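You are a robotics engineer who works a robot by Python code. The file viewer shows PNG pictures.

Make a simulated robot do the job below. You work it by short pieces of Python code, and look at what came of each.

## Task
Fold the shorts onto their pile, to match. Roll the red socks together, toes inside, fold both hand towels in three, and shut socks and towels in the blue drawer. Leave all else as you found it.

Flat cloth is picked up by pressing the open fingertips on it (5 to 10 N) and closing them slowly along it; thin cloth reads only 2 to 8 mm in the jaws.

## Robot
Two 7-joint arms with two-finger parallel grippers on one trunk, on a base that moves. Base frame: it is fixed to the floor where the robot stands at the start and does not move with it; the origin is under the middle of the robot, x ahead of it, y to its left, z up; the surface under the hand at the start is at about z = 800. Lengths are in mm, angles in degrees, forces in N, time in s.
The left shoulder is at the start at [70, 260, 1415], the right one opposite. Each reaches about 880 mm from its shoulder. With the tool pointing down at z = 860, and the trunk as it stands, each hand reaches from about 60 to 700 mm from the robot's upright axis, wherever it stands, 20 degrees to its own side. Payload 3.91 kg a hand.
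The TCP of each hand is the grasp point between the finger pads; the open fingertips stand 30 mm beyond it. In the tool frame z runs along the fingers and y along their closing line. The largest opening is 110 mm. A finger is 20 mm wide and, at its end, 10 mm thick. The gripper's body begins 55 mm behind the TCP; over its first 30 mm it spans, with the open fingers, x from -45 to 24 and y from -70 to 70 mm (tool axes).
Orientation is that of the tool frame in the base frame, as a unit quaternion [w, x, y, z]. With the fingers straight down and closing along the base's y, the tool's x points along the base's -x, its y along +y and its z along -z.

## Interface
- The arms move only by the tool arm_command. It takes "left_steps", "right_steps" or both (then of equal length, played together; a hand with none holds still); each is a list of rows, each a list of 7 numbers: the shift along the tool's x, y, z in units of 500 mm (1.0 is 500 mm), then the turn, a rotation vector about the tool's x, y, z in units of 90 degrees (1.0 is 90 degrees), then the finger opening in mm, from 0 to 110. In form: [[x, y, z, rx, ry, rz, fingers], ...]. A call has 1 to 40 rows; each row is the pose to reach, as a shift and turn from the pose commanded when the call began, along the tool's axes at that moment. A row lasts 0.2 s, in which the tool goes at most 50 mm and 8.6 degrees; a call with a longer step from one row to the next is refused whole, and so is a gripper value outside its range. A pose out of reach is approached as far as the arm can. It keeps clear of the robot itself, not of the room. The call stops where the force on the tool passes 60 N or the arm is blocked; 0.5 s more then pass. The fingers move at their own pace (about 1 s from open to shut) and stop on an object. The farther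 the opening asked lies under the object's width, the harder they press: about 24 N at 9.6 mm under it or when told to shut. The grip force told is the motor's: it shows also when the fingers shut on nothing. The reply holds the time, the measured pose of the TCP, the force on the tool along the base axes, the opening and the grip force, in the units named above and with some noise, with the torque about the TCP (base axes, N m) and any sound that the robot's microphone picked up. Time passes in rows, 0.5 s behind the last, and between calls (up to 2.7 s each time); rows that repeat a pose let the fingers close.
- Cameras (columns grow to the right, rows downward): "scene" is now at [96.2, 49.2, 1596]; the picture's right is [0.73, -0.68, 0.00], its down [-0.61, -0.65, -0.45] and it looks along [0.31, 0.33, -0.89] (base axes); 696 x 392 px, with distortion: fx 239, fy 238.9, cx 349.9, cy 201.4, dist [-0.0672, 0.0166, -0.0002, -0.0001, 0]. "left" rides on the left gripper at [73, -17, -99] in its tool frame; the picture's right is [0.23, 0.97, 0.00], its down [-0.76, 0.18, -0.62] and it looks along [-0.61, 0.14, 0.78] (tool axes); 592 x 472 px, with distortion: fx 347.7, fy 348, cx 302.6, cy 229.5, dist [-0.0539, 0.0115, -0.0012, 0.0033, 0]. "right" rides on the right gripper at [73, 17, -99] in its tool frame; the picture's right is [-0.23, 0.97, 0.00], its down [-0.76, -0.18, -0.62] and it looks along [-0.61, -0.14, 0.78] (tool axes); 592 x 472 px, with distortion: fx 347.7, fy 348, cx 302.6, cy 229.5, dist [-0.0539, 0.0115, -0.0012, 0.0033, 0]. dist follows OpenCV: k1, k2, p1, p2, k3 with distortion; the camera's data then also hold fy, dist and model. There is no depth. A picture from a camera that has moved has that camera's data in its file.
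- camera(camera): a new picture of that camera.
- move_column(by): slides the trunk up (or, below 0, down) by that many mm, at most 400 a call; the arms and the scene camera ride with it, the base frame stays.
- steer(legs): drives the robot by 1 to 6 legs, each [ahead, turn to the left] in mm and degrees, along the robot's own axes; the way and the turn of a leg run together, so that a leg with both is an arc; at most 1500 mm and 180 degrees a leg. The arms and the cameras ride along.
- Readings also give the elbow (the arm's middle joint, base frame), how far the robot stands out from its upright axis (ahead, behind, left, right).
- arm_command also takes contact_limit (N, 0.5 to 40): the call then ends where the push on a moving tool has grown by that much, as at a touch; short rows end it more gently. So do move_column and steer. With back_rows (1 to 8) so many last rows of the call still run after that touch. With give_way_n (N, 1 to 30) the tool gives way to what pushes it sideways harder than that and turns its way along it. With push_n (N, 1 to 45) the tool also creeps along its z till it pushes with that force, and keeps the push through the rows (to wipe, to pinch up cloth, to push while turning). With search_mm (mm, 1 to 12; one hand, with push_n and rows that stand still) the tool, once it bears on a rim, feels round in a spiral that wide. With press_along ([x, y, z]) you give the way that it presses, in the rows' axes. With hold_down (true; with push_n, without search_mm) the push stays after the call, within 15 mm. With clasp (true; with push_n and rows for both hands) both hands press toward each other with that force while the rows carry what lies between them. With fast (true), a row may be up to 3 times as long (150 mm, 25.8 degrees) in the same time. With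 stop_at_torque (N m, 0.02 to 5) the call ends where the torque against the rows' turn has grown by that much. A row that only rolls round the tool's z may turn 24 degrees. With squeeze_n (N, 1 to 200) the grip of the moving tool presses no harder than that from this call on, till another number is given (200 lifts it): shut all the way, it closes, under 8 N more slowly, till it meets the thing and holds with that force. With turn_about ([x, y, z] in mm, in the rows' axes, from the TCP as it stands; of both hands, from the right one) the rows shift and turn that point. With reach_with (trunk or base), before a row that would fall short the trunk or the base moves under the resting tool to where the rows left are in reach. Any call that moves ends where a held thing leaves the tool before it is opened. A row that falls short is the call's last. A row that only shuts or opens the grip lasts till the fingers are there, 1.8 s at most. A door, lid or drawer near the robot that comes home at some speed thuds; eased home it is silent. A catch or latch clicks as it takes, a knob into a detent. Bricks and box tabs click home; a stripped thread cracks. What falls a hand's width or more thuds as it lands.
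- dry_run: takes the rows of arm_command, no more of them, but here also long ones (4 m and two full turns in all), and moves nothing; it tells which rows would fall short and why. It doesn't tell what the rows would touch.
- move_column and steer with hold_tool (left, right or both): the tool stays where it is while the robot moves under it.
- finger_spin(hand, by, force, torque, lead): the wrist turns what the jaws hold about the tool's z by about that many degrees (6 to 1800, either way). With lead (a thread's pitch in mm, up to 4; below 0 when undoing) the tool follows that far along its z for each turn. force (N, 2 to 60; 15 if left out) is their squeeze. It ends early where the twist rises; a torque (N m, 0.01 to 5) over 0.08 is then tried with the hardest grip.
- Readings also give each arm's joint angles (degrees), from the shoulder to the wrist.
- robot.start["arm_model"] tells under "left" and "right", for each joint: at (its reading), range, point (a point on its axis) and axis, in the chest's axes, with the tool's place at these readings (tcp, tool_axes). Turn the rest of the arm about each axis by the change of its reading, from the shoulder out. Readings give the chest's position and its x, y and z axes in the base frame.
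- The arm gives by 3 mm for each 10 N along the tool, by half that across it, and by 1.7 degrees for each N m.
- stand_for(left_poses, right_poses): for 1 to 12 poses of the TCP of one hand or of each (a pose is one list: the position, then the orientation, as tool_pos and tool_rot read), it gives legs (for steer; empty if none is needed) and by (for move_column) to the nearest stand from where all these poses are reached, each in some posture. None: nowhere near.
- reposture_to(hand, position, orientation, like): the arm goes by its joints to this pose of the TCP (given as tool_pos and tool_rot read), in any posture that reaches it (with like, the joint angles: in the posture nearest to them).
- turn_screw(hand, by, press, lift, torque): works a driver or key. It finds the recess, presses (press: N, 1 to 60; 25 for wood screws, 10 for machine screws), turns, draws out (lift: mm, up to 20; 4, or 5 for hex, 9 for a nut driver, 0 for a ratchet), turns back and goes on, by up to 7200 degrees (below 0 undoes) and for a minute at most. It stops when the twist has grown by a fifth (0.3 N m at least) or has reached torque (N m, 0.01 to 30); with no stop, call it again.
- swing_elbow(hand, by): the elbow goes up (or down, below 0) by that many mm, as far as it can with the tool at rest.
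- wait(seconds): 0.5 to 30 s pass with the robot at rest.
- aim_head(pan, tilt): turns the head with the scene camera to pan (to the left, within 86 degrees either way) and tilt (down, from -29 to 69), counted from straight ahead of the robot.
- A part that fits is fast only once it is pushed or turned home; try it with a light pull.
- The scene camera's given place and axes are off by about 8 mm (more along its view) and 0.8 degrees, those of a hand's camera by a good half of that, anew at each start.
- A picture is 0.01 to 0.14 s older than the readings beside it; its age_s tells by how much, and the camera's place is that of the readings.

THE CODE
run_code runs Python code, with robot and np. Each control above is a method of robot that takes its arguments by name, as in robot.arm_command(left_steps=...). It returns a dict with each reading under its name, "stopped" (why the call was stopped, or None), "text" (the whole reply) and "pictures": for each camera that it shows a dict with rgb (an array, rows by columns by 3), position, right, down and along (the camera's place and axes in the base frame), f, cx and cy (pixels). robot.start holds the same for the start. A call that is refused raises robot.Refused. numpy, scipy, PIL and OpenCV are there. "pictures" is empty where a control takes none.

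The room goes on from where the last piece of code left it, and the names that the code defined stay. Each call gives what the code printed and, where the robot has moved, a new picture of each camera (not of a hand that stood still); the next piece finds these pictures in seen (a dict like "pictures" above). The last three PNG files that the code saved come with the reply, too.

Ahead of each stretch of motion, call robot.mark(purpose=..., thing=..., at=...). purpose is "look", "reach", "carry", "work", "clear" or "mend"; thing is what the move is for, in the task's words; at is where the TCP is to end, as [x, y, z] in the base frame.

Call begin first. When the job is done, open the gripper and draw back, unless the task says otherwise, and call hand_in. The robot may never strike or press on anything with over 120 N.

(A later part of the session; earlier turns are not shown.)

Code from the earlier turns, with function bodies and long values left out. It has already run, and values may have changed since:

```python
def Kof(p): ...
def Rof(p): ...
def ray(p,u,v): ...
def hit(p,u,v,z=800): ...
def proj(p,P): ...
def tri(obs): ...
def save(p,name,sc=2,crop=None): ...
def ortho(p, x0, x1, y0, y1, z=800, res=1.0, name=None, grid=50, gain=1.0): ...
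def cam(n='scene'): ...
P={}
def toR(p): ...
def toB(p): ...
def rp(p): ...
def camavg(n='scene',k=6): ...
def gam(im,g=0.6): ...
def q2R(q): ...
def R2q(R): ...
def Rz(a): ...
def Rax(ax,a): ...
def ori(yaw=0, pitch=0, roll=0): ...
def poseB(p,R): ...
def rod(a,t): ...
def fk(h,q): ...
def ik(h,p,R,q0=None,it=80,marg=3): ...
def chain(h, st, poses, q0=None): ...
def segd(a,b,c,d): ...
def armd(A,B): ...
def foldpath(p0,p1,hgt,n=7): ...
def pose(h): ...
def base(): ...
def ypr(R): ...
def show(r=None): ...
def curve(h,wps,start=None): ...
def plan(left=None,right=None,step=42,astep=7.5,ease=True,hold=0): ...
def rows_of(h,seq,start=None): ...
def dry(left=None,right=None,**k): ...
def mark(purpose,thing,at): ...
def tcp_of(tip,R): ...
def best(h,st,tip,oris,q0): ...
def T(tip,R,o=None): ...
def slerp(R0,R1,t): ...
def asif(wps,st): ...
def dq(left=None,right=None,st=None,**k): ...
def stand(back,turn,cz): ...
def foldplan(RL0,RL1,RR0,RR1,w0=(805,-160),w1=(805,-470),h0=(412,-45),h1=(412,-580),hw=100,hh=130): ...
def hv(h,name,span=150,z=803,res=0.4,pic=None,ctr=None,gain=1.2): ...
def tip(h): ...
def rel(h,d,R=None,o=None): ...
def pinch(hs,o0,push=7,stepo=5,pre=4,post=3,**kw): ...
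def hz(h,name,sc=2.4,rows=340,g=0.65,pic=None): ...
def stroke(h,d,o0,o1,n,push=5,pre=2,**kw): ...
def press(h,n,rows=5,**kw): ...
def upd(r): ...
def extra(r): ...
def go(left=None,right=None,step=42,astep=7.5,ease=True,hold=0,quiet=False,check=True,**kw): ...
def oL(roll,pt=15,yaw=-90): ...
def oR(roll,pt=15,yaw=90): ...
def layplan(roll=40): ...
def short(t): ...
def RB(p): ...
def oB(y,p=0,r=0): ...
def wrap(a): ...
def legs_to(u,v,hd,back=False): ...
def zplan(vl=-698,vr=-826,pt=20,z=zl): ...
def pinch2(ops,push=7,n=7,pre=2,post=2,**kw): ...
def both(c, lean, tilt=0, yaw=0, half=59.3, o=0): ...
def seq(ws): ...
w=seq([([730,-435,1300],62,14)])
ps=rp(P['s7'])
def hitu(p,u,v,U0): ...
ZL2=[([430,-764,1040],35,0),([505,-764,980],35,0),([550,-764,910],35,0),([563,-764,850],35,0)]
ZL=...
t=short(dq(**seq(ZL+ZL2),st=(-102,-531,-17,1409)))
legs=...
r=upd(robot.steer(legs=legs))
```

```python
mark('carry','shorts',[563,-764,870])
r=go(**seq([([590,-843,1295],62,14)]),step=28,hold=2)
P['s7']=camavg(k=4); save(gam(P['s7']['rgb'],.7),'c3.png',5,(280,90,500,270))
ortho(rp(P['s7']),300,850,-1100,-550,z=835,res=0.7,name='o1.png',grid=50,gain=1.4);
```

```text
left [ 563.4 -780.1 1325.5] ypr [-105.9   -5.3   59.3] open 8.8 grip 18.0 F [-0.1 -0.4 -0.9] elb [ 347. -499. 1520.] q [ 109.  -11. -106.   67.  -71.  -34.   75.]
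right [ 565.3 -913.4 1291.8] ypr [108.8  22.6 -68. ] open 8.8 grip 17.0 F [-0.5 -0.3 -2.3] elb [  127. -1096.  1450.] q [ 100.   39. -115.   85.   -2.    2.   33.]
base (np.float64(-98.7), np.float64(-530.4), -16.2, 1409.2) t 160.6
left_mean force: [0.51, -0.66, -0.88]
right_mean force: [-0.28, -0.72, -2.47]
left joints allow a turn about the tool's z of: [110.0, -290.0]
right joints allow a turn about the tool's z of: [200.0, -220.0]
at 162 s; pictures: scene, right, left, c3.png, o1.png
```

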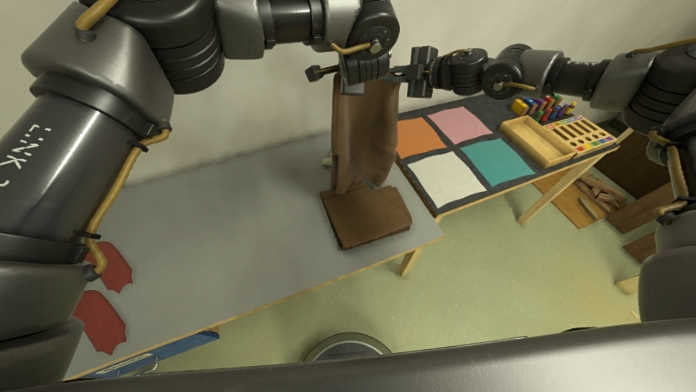

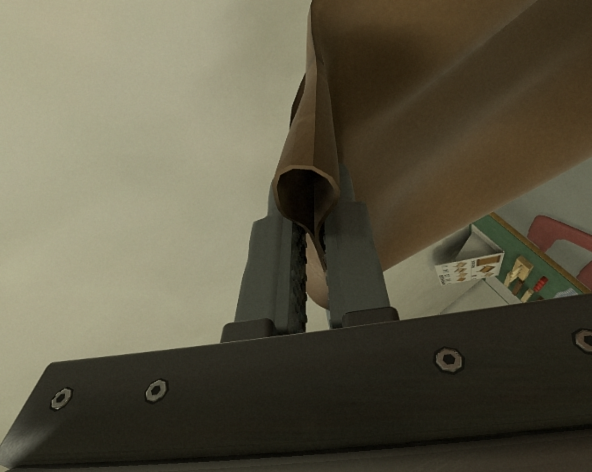

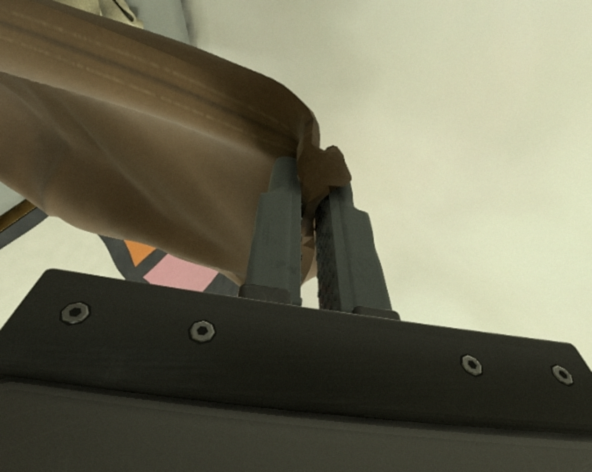

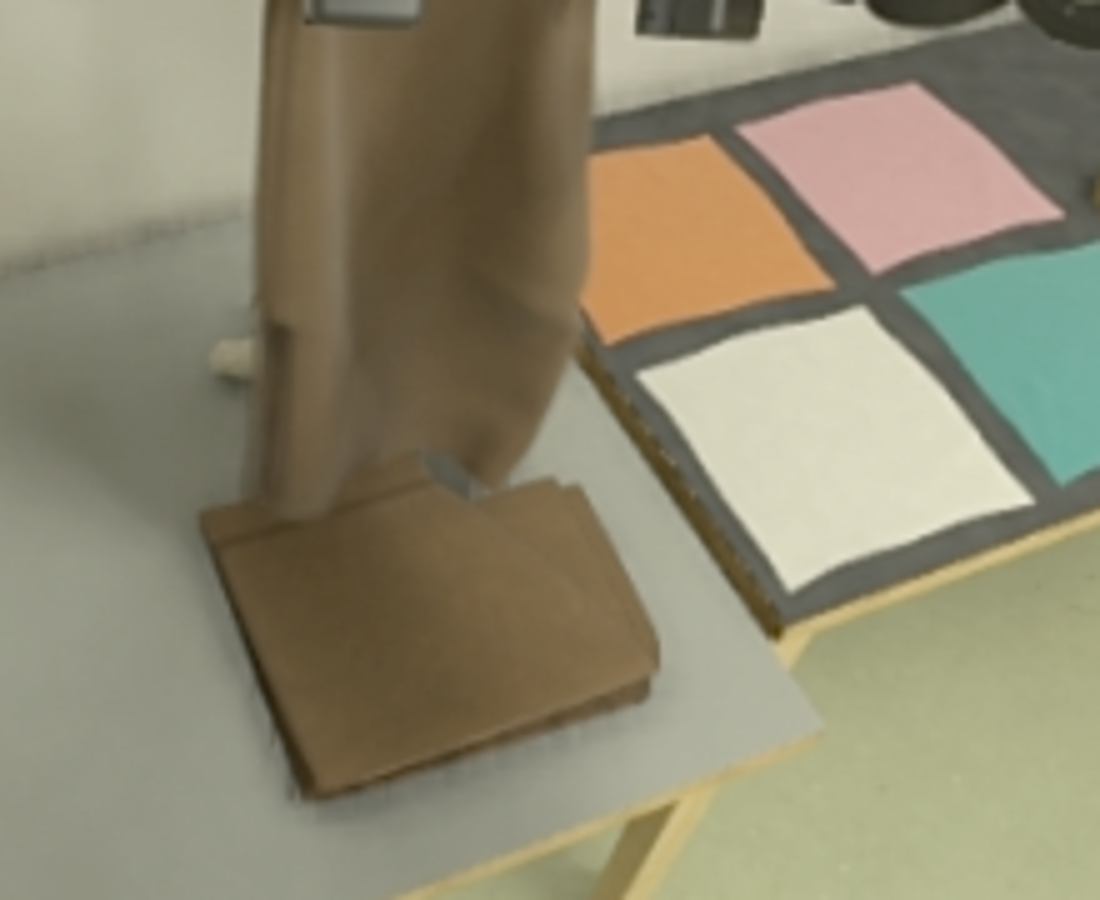

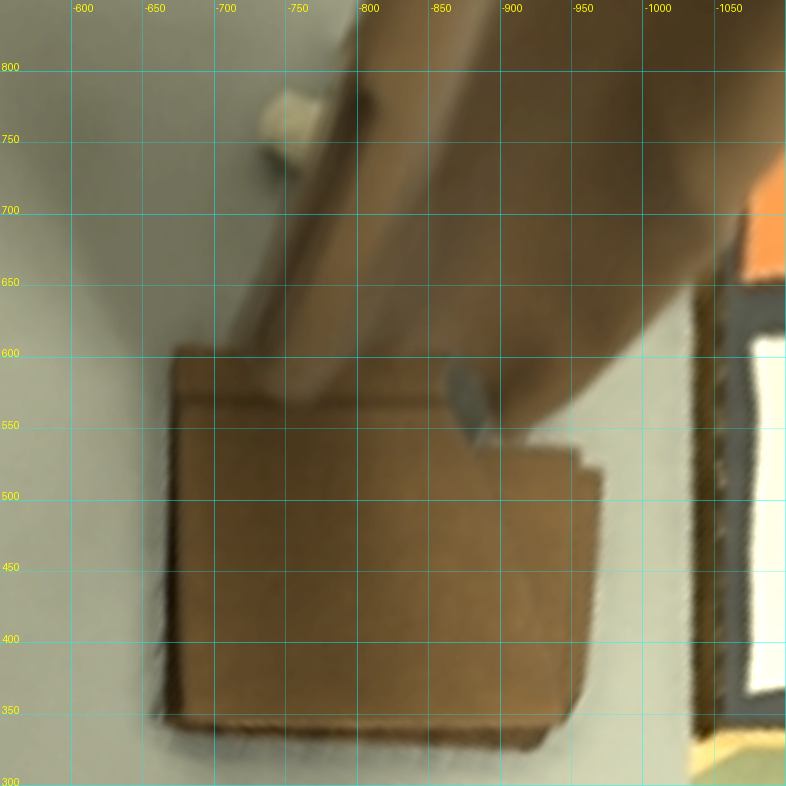

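```python
ZL=[([555,-828,1272],60,11),([508,-800,1234],54,6),([443,-775,1170],47,2),([398,-765,1122],42,0)]
r=go(**seq(ZL),step=18)
P['s7']=camavg(k=4); save(gam(P['s7']['rgb'],.7),'c3.png',5,(280,110,500,290))
hz('left','c1.png',2); hz('right','c2.png',2);
```

```text
left [ 379.3 -697.7 1141.9] ypr [-102.3   13.2   43.7] open 8.9 grip 18.5 F [ 0.3 -1.3 -0.4] elb [ 349. -509. 1492.] q [ 106.  -13. -122.  113.  -73.  -39.  139.]
right [ 380.5 -835.9 1142.5] ypr [103.9  14.7 -43.9] open 8.5 grip 16.9 F [-0.2  0.4 -2. ] elb [  106. -1112.  1437.] q [  99.   43. -123.  120.  -19.  -24.   35.]
base (np.float64(-98.7), np.float64(-530.4), -16.2, 1409.0) t 167.4
left joints allow a turn about the tool's z of: [130.0, -30.0]
right joints allow a turn about the tool's z of: [140.0, -210.0]
at 168 s; pictures: scene, right, left, c3.png, c1.png, c2.png
```

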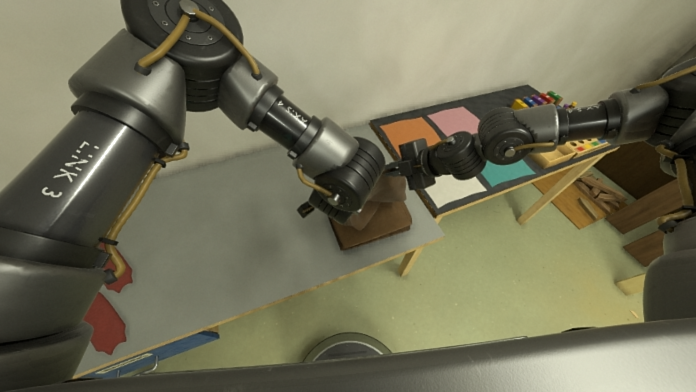

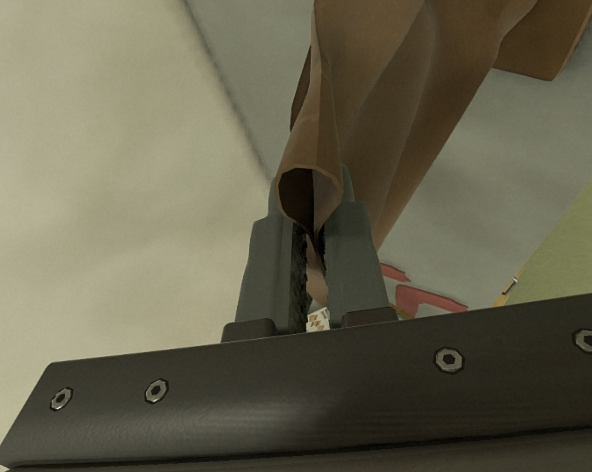

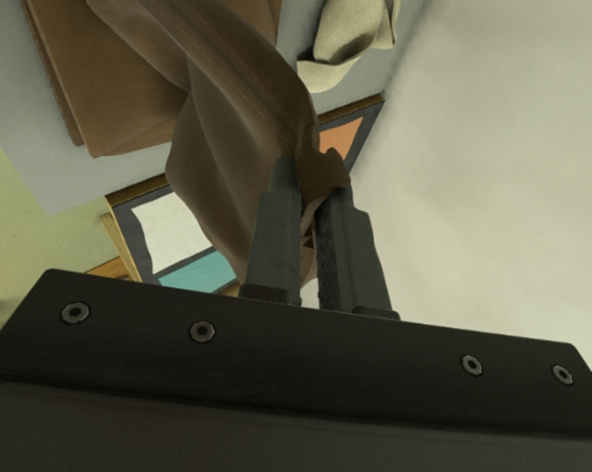

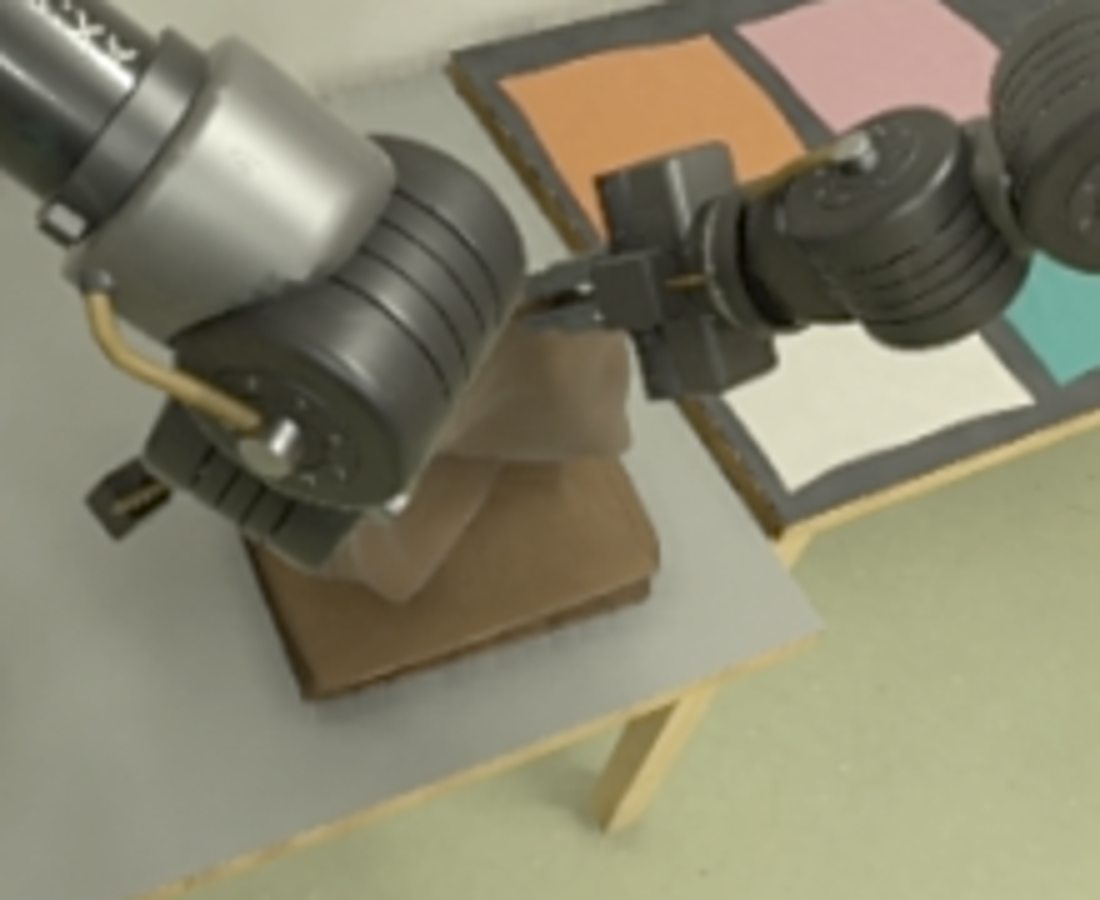

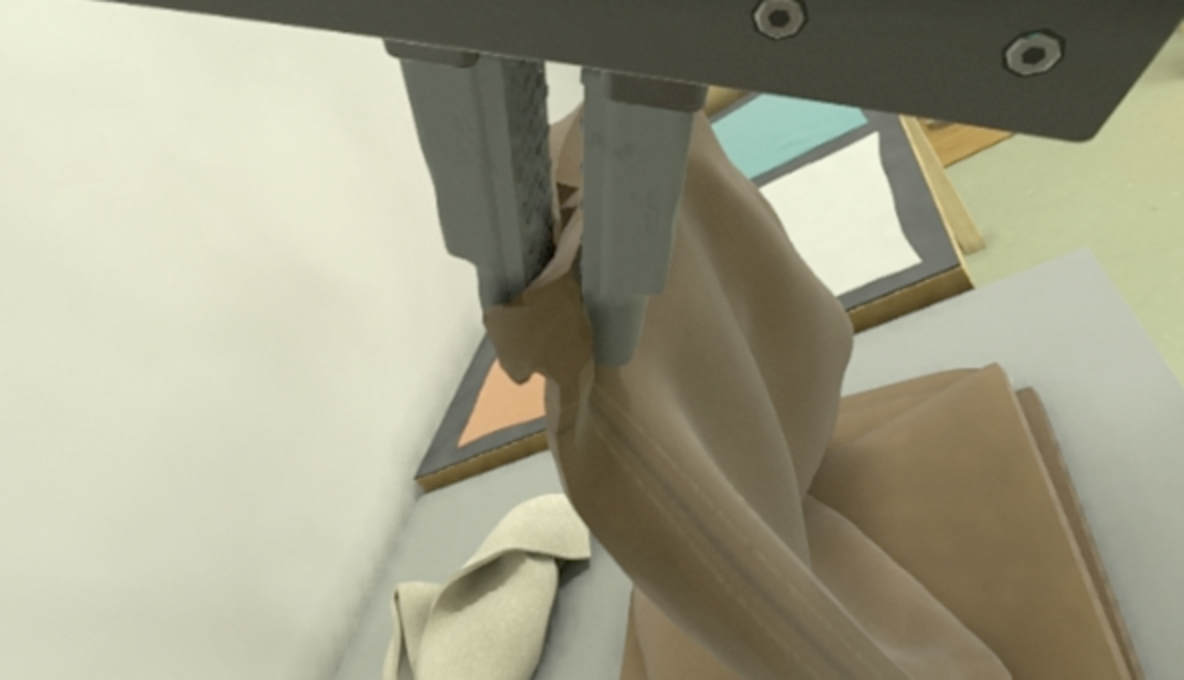

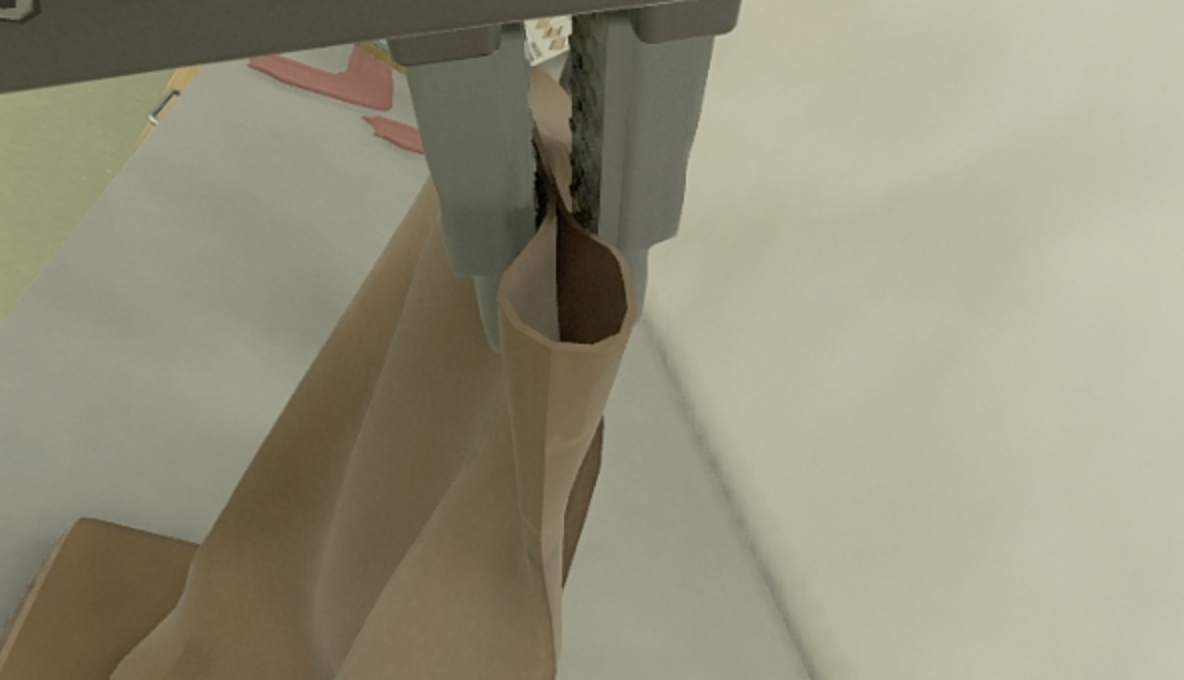

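```python
ZL3=[([348,-764,1066],36,0),([345,-764,1050],35,0),([425,-764,1032],35,0),([503,-764,975],35,0),([548,-764,910],35,0),([561,-764,856],35,0)]
t=dq(**seq(ZL3),step=22); print(t)
r=go(**seq(ZL3),step=22)
P['s7']=camavg(k=4); save(gam(P['s7']['rgb'],.7),'c3.png',6,(290,140,470,280))
hz('left','c1.png',2); hz('right','c2.png',2);
```

```text
OK /20
left [ 543.4 -695.9  879.6] ypr [-100.7   14.7   36.2] open 8.9 grip 18.3 F [ 0.2 -0.5  1.1] elb [ 357. -437. 1245.] q [  67.   -2. -125.   50.  -22.  -26.   65.]
right [ 545.6 -833.1  879.4] ypr [102.   16.3 -36.9] open 8.5 grip 16.6 F [-0.2 -0.1  0. ] elb [ 206. -910. 1225.] q [  63.    7. -119.   32.   -9.   16.   22.]
base (np.float64(-98.7), np.float64(-530.4), -16.2, 1409.8) t 172.5
left joints allow a turn about the tool's z of: [260.0, -230.0]
right joints allow a turn about the tool's z of: [200.0, -220.0]
at 173 s; pictures: scene, right, left, c3.png, c1.png, c2.png
```

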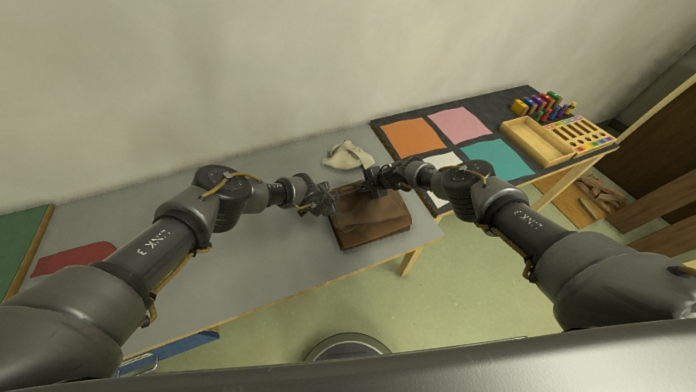

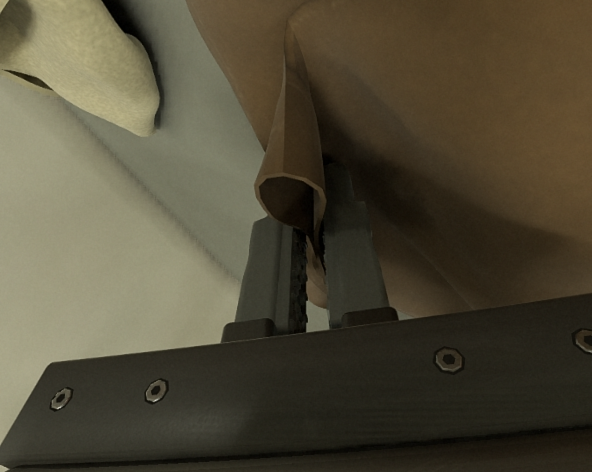

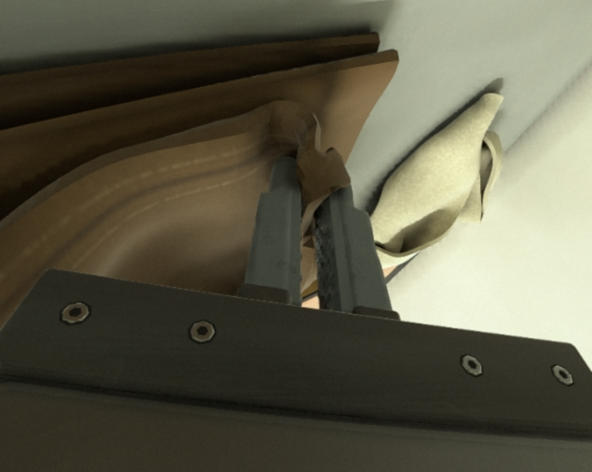

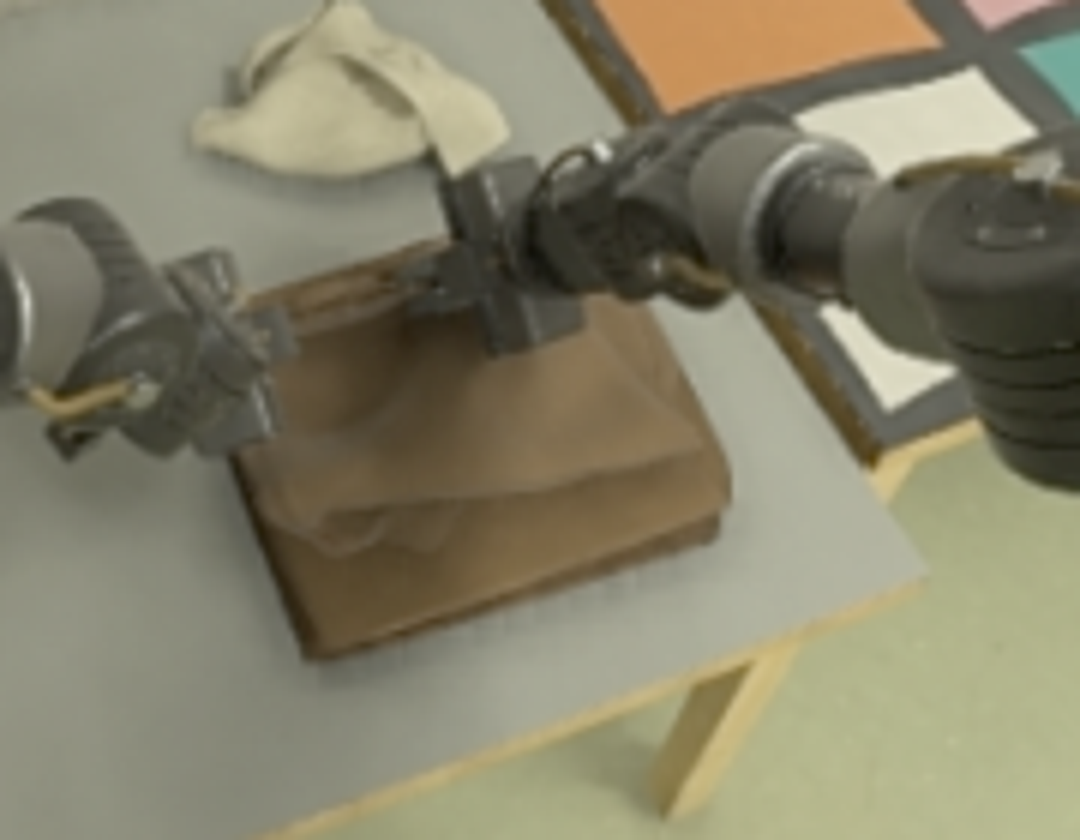

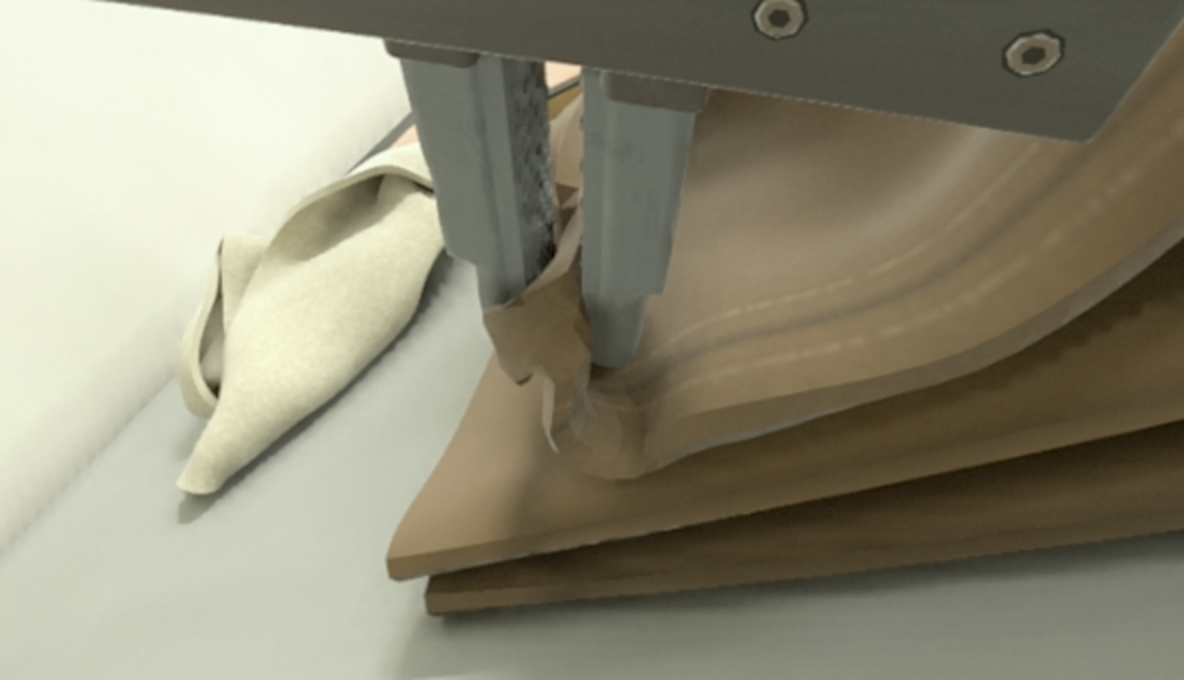

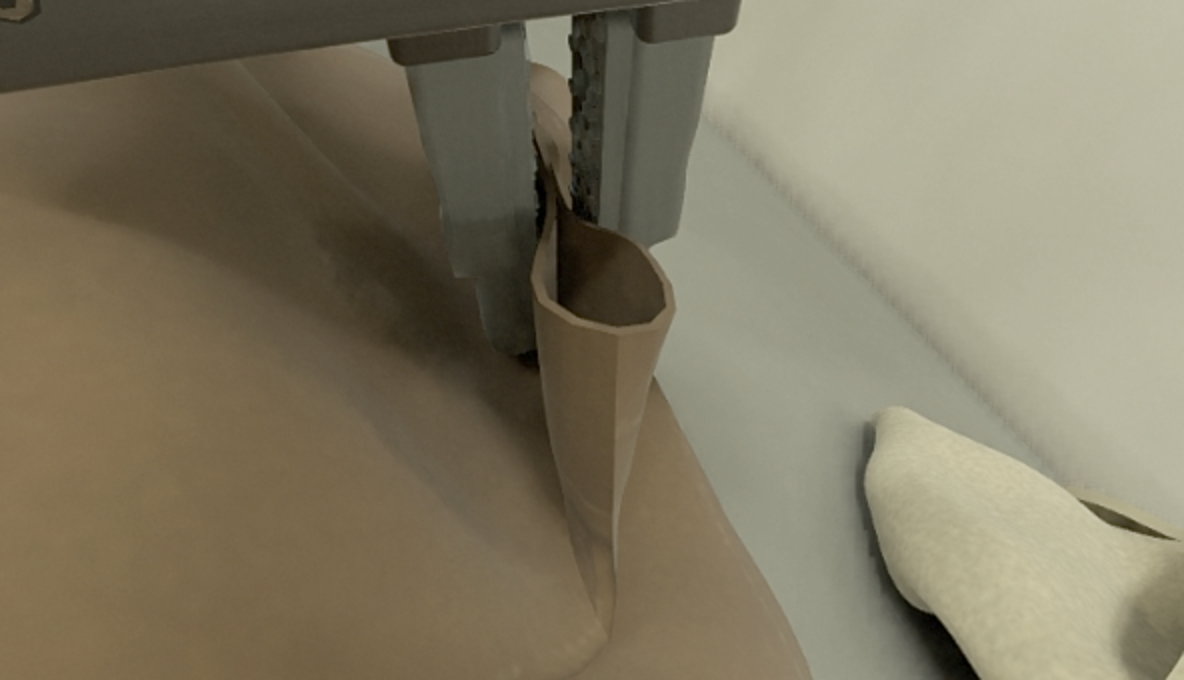

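```python
pl_=rp(seen['left'])
print('pile top corner',hitu(pl_,397,52,614),' lower',hitu(pl_,378,34,616), tri([(pl_,397,52),(rp(P['s12']),381.3,245.0)]))
up=[([520,-764,980],38,0),([490,-764,1120],48,4),([500,-760,1250],58,12)]
print(dq(**seq(up)))
for st in((-340,-490,-2,1409),):
    print(short(dq(**seq([([260,-620,1250],58,12),([205,-470,1150],48,12),([190,-440,960],35,12),([260,-440,900],35,6),([330,-440,860],35,0)]),st=st)))
```

```text
pile top corner [ 614.  -668.1  831.7]  lower [ 616.  -669.4  815.7] (array([ 607.3, -665.2,  836.3]), [0.7979749230627816, 0.7979749230627372])
OK /11
OK
at 173 s; pictures: scene
```

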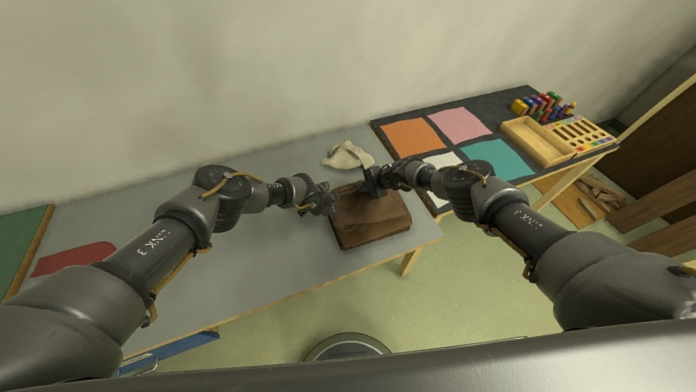

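```python
up=[([520,-764,980],38,0),([495,-764,1130],48,4),([505,-760,1280],58,12)]
mark('mend','shorts',[190,-440,980])
r=go(**seq(up),step=30,quiet=True)
r=upd(robot.steer(legs=[[-250,14]])); show(r)
dn=[([225,-530,1250],56,12),([195,-470,1130],46,12),([190,-450,975],35,12)]
t=dq(**seq(dn)); print(t); assert t.startswith('OK')
r=go(**seq(dn),step=26,hold=2)
P['s7']=camavg(k=4); save(gam(P['s7']['rgb'],.7),'c3.png',4,(200,120,520,340))
hz('left','c1.png',2); hz('right','c2.png',2);
```

```text
left [ 256.2 -506.7 1309.8] ypr [-91.1  -2.1  56.2] open 8.8 grip 18.4 F [ 0.2 -0.5 -0.5] elb [  48. -325. 1604.] q [ 124.   -8. -120.  104.  -72.  -26.  113.]
right [ 291.7 -637.1 1281.6] ypr [122.3  22.  -63.2] open 8.5 grip 16.7 F [-0.2 -0.7 -2.5] elb [  -2. -998. 1451.] q [ 100.   43. -110.  108.  -13.  -16.   36.]
base (np.float64(-342.2), np.float64(-487.8), -2.6, 1408.9) t 179.6
OK /11
left [ 175.2 -388.5 1010.4] ypr [-100.3    2.7   34.3] open 8.8 grip 18.1 F [ 0.1 -0.8 -0.7] elb [ 106. -154. 1369.] q [  86.   18. -124.  112.  -48.  -49.   78.]
right [ 176.5 -523.5  981.5] ypr [102.7  27.9 -39.3] open 8.3 grip 17.0 F [ 0.1  0.2 -2. ] elb [  47. -876. 1282.] q [  72.   21. -120.  101.   -5.  -39.   44.]
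base (np.float64(-342.1), np.float64(-487.8), -2.6, 1409.8) t 184.0
left_mean force: [0.39, -0.79, -0.89]
right_mean force: [-0.01, -0.02, -2.44]
left joints allow a turn about the tool's z of: [260.0, -110.0]
right joints allow a turn about the tool's z of: [210.0, -230.0]
at 188 s; pictures: scene, right, left, c3.png, c1.png, c2.png
```

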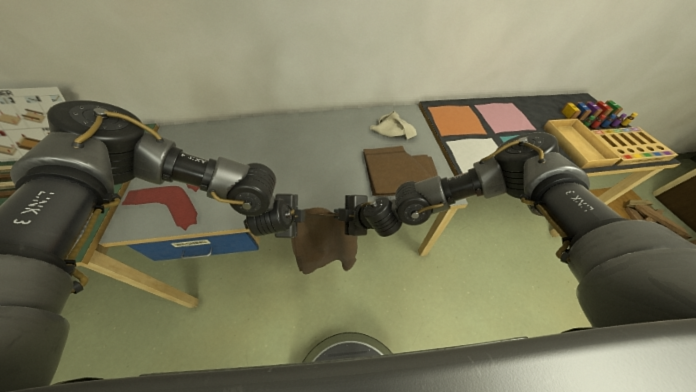

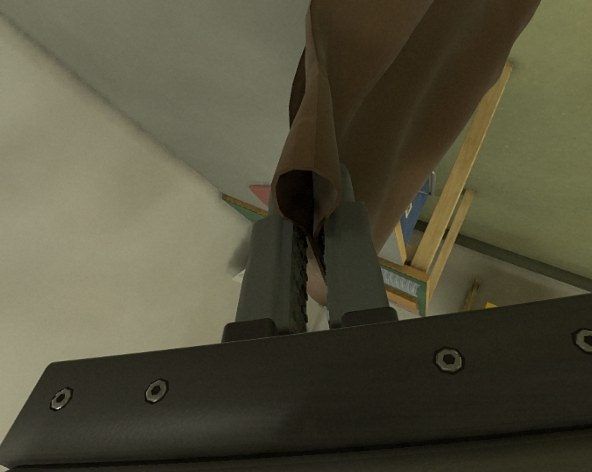

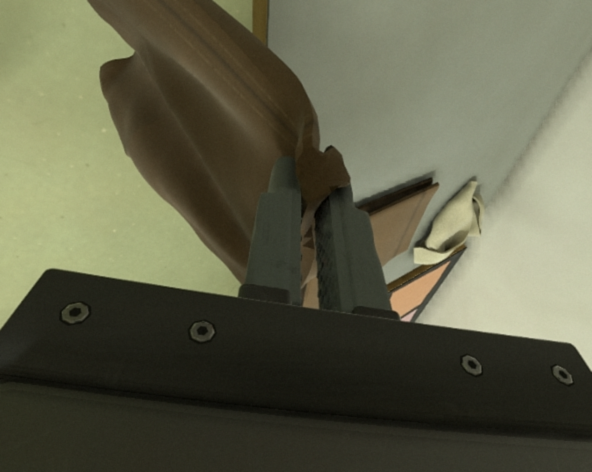

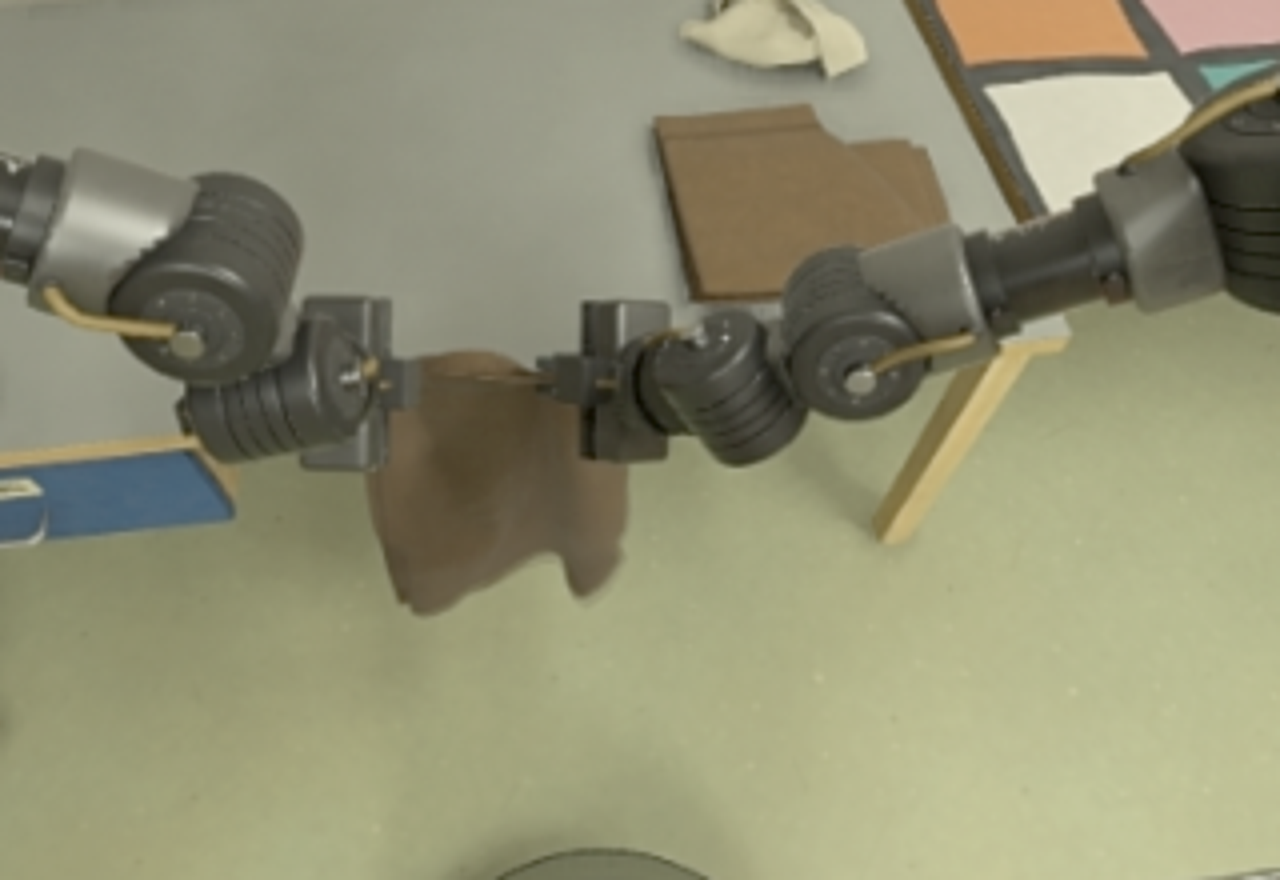

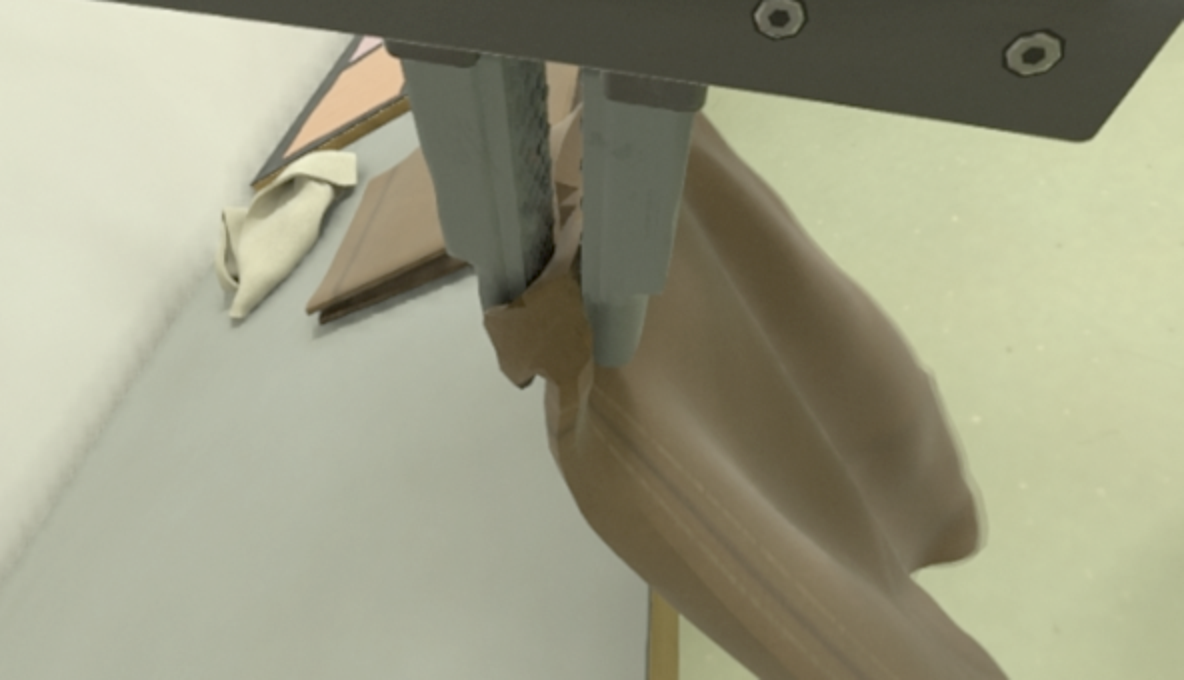

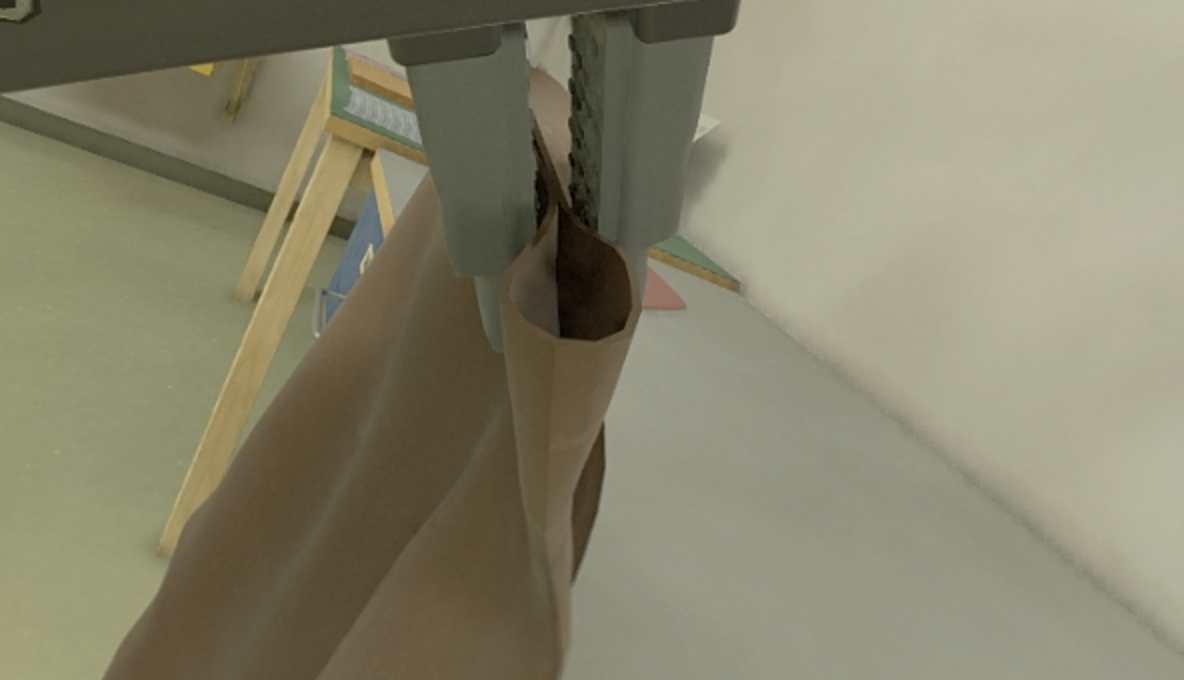

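```python
dr=[([255,-448,910],35,10,-4),([310,-446,865],35,4,-10),([365,-445,842],35,0,-12)]
t=dq(**seq(dr)); print(t)
if not t.startswith('OK'):
    dr=[([255,-448,910],35,10,-4),([300,-446,865],35,4,-10),([330,-445,845],38,0,-12)]; t=dq(**seq(dr)); print(t)
assert t.startswith('OK')
mark('mend','shorts',[730,-445,860])
r=go(**seq(dr),step=18)
P['s7']=camavg(k=4); save(gam(P['s7']['rgb'],.7),'c3.png',5,(230,140,470,300))
hz('left','c1.png',2); hz('right','c2.png',2);
```

```text
OK /7
left [ 362.1 -373.9  865.8] ypr [-112.4   14.9   36.3] open 8.8 grip 18.3 F [-1.3 -1.1 -0.1] elb [  68. -198. 1226.] q [  63.   11. -121.   39.   -8.    7.   28.]
right [ 335.1 -509.5  866.2] ypr [ 89.9  16.5 -36.6] open 8.6 grip 16.9 F [-1.1  0.6 -1.5] elb [  32. -694. 1211.] q [  60.   -6. -115.   34.  -16.  -15.   44.]
base (np.float64(-342.1), np.float64(-487.8), -2.6, 1408.7) t 191.5
left joints allow a turn about the tool's z of: [220.0, -310.0]
right joints allow a turn about the tool's z of: [210.0, -240.0]
at 193 s; pictures: scene, right, left, c3.png, c1.png, c2.png
```

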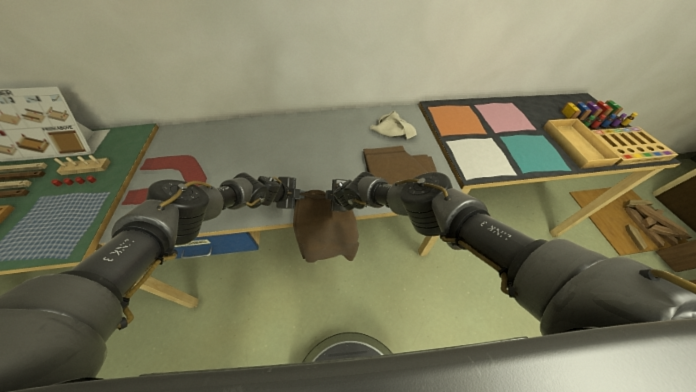

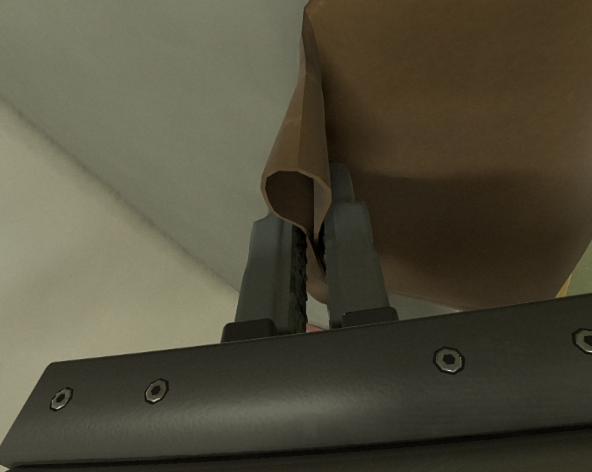

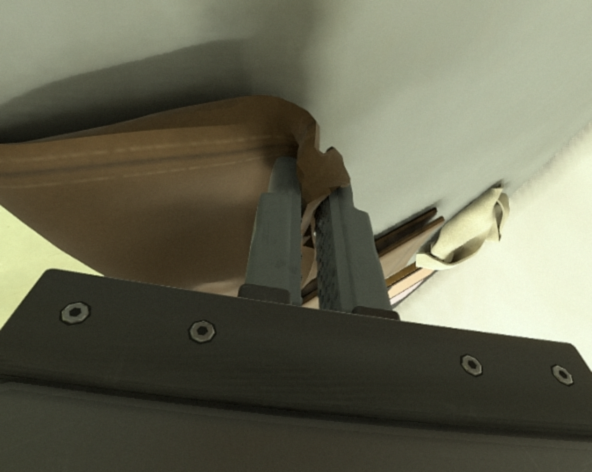

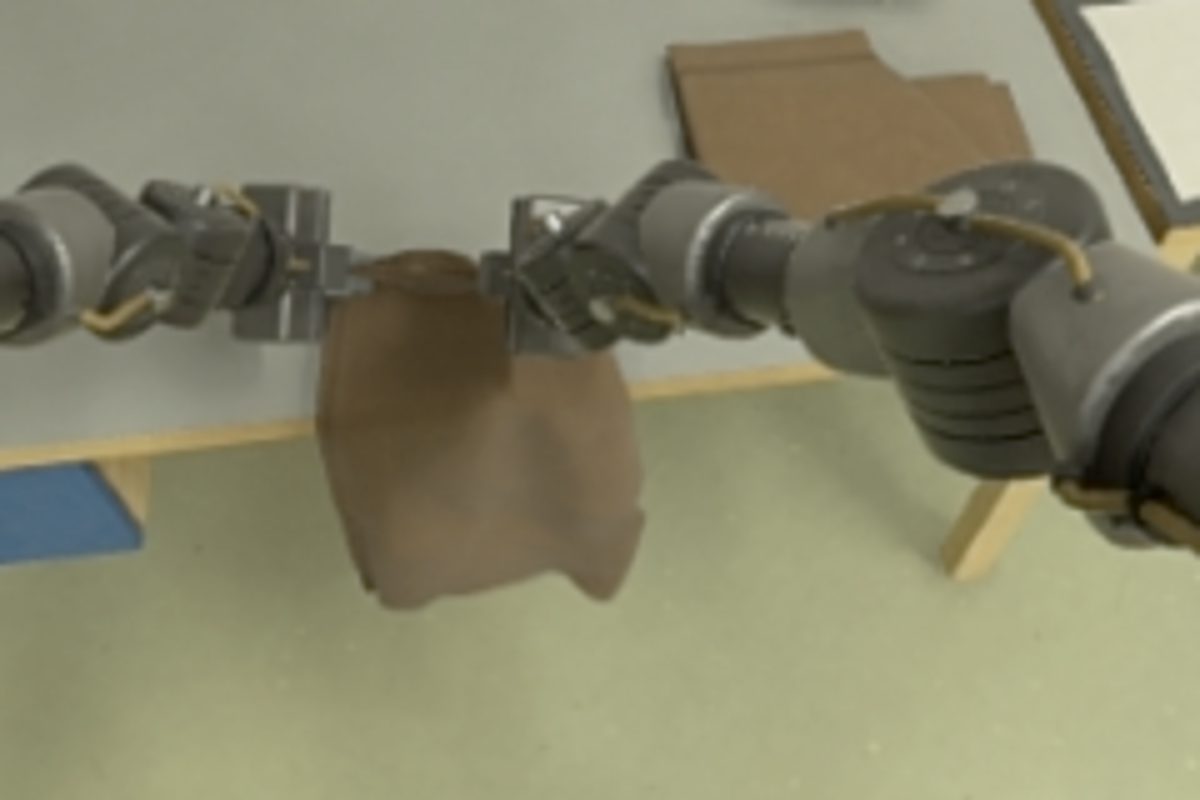

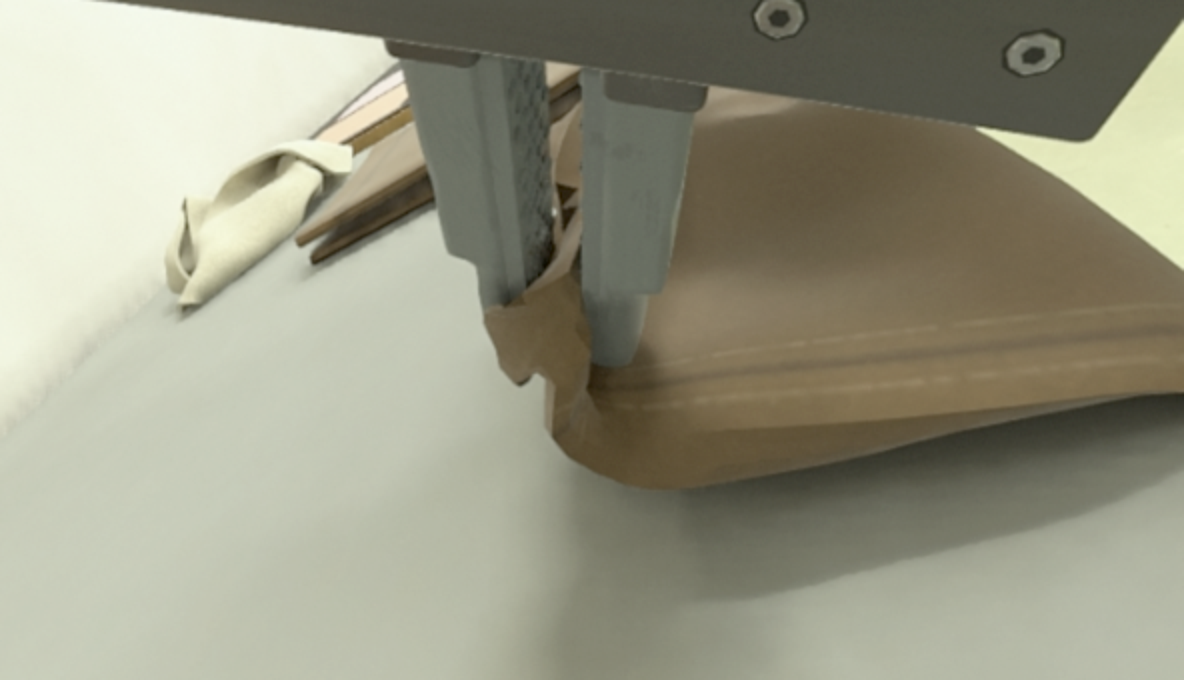

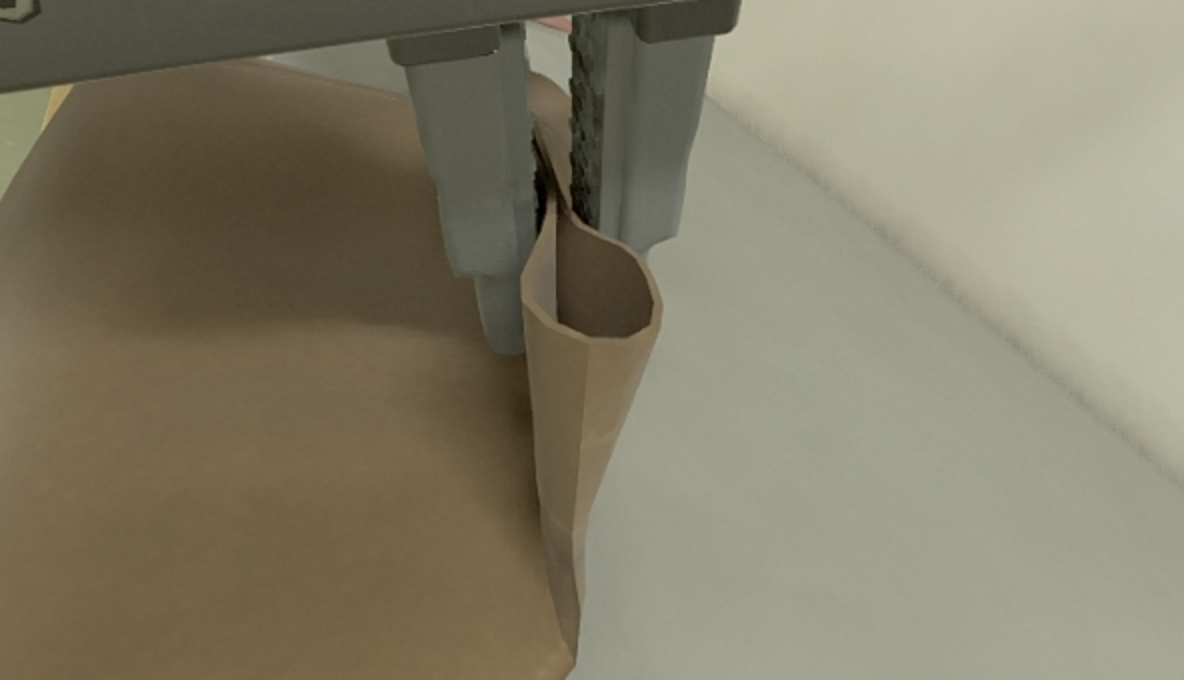

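```python
r=upd(robot.steer(legs=[[385,0]])); show(r)
P['s7']=camavg(k=6); ortho(rp(P['s7']),250,900,-750,-200,z=806,res=0.7,name='o1.png',grid=50,gain=1.5)
hz('left','c1.png',2); hz('right','c2.png',2);
```

```text
left [ 747.6 -392.5  864.6] ypr [-112.4   14.9   36.3] open 8.8 grip 17.7 F [-0.1 -0.7  0. ] elb [ 452. -217. 1226.] q [  63.   11. -121.   39.   -8.    7.   28.]
right [ 720.7 -528.1  865. ] ypr [ 89.8  16.5 -36.5] open 8.4 grip 16.6 F [ 0.8  0.  -1.2] elb [ 415. -711. 1211.] q [  60.   -7. -116.   33.  -16.  -15.   44.]
base (np.float64(35.6), np.float64(-505.9), -2.7, 1408.6) t 196.3
at 196 s; pictures: scene, right, left, o1.png, c1.png, c2.png
```

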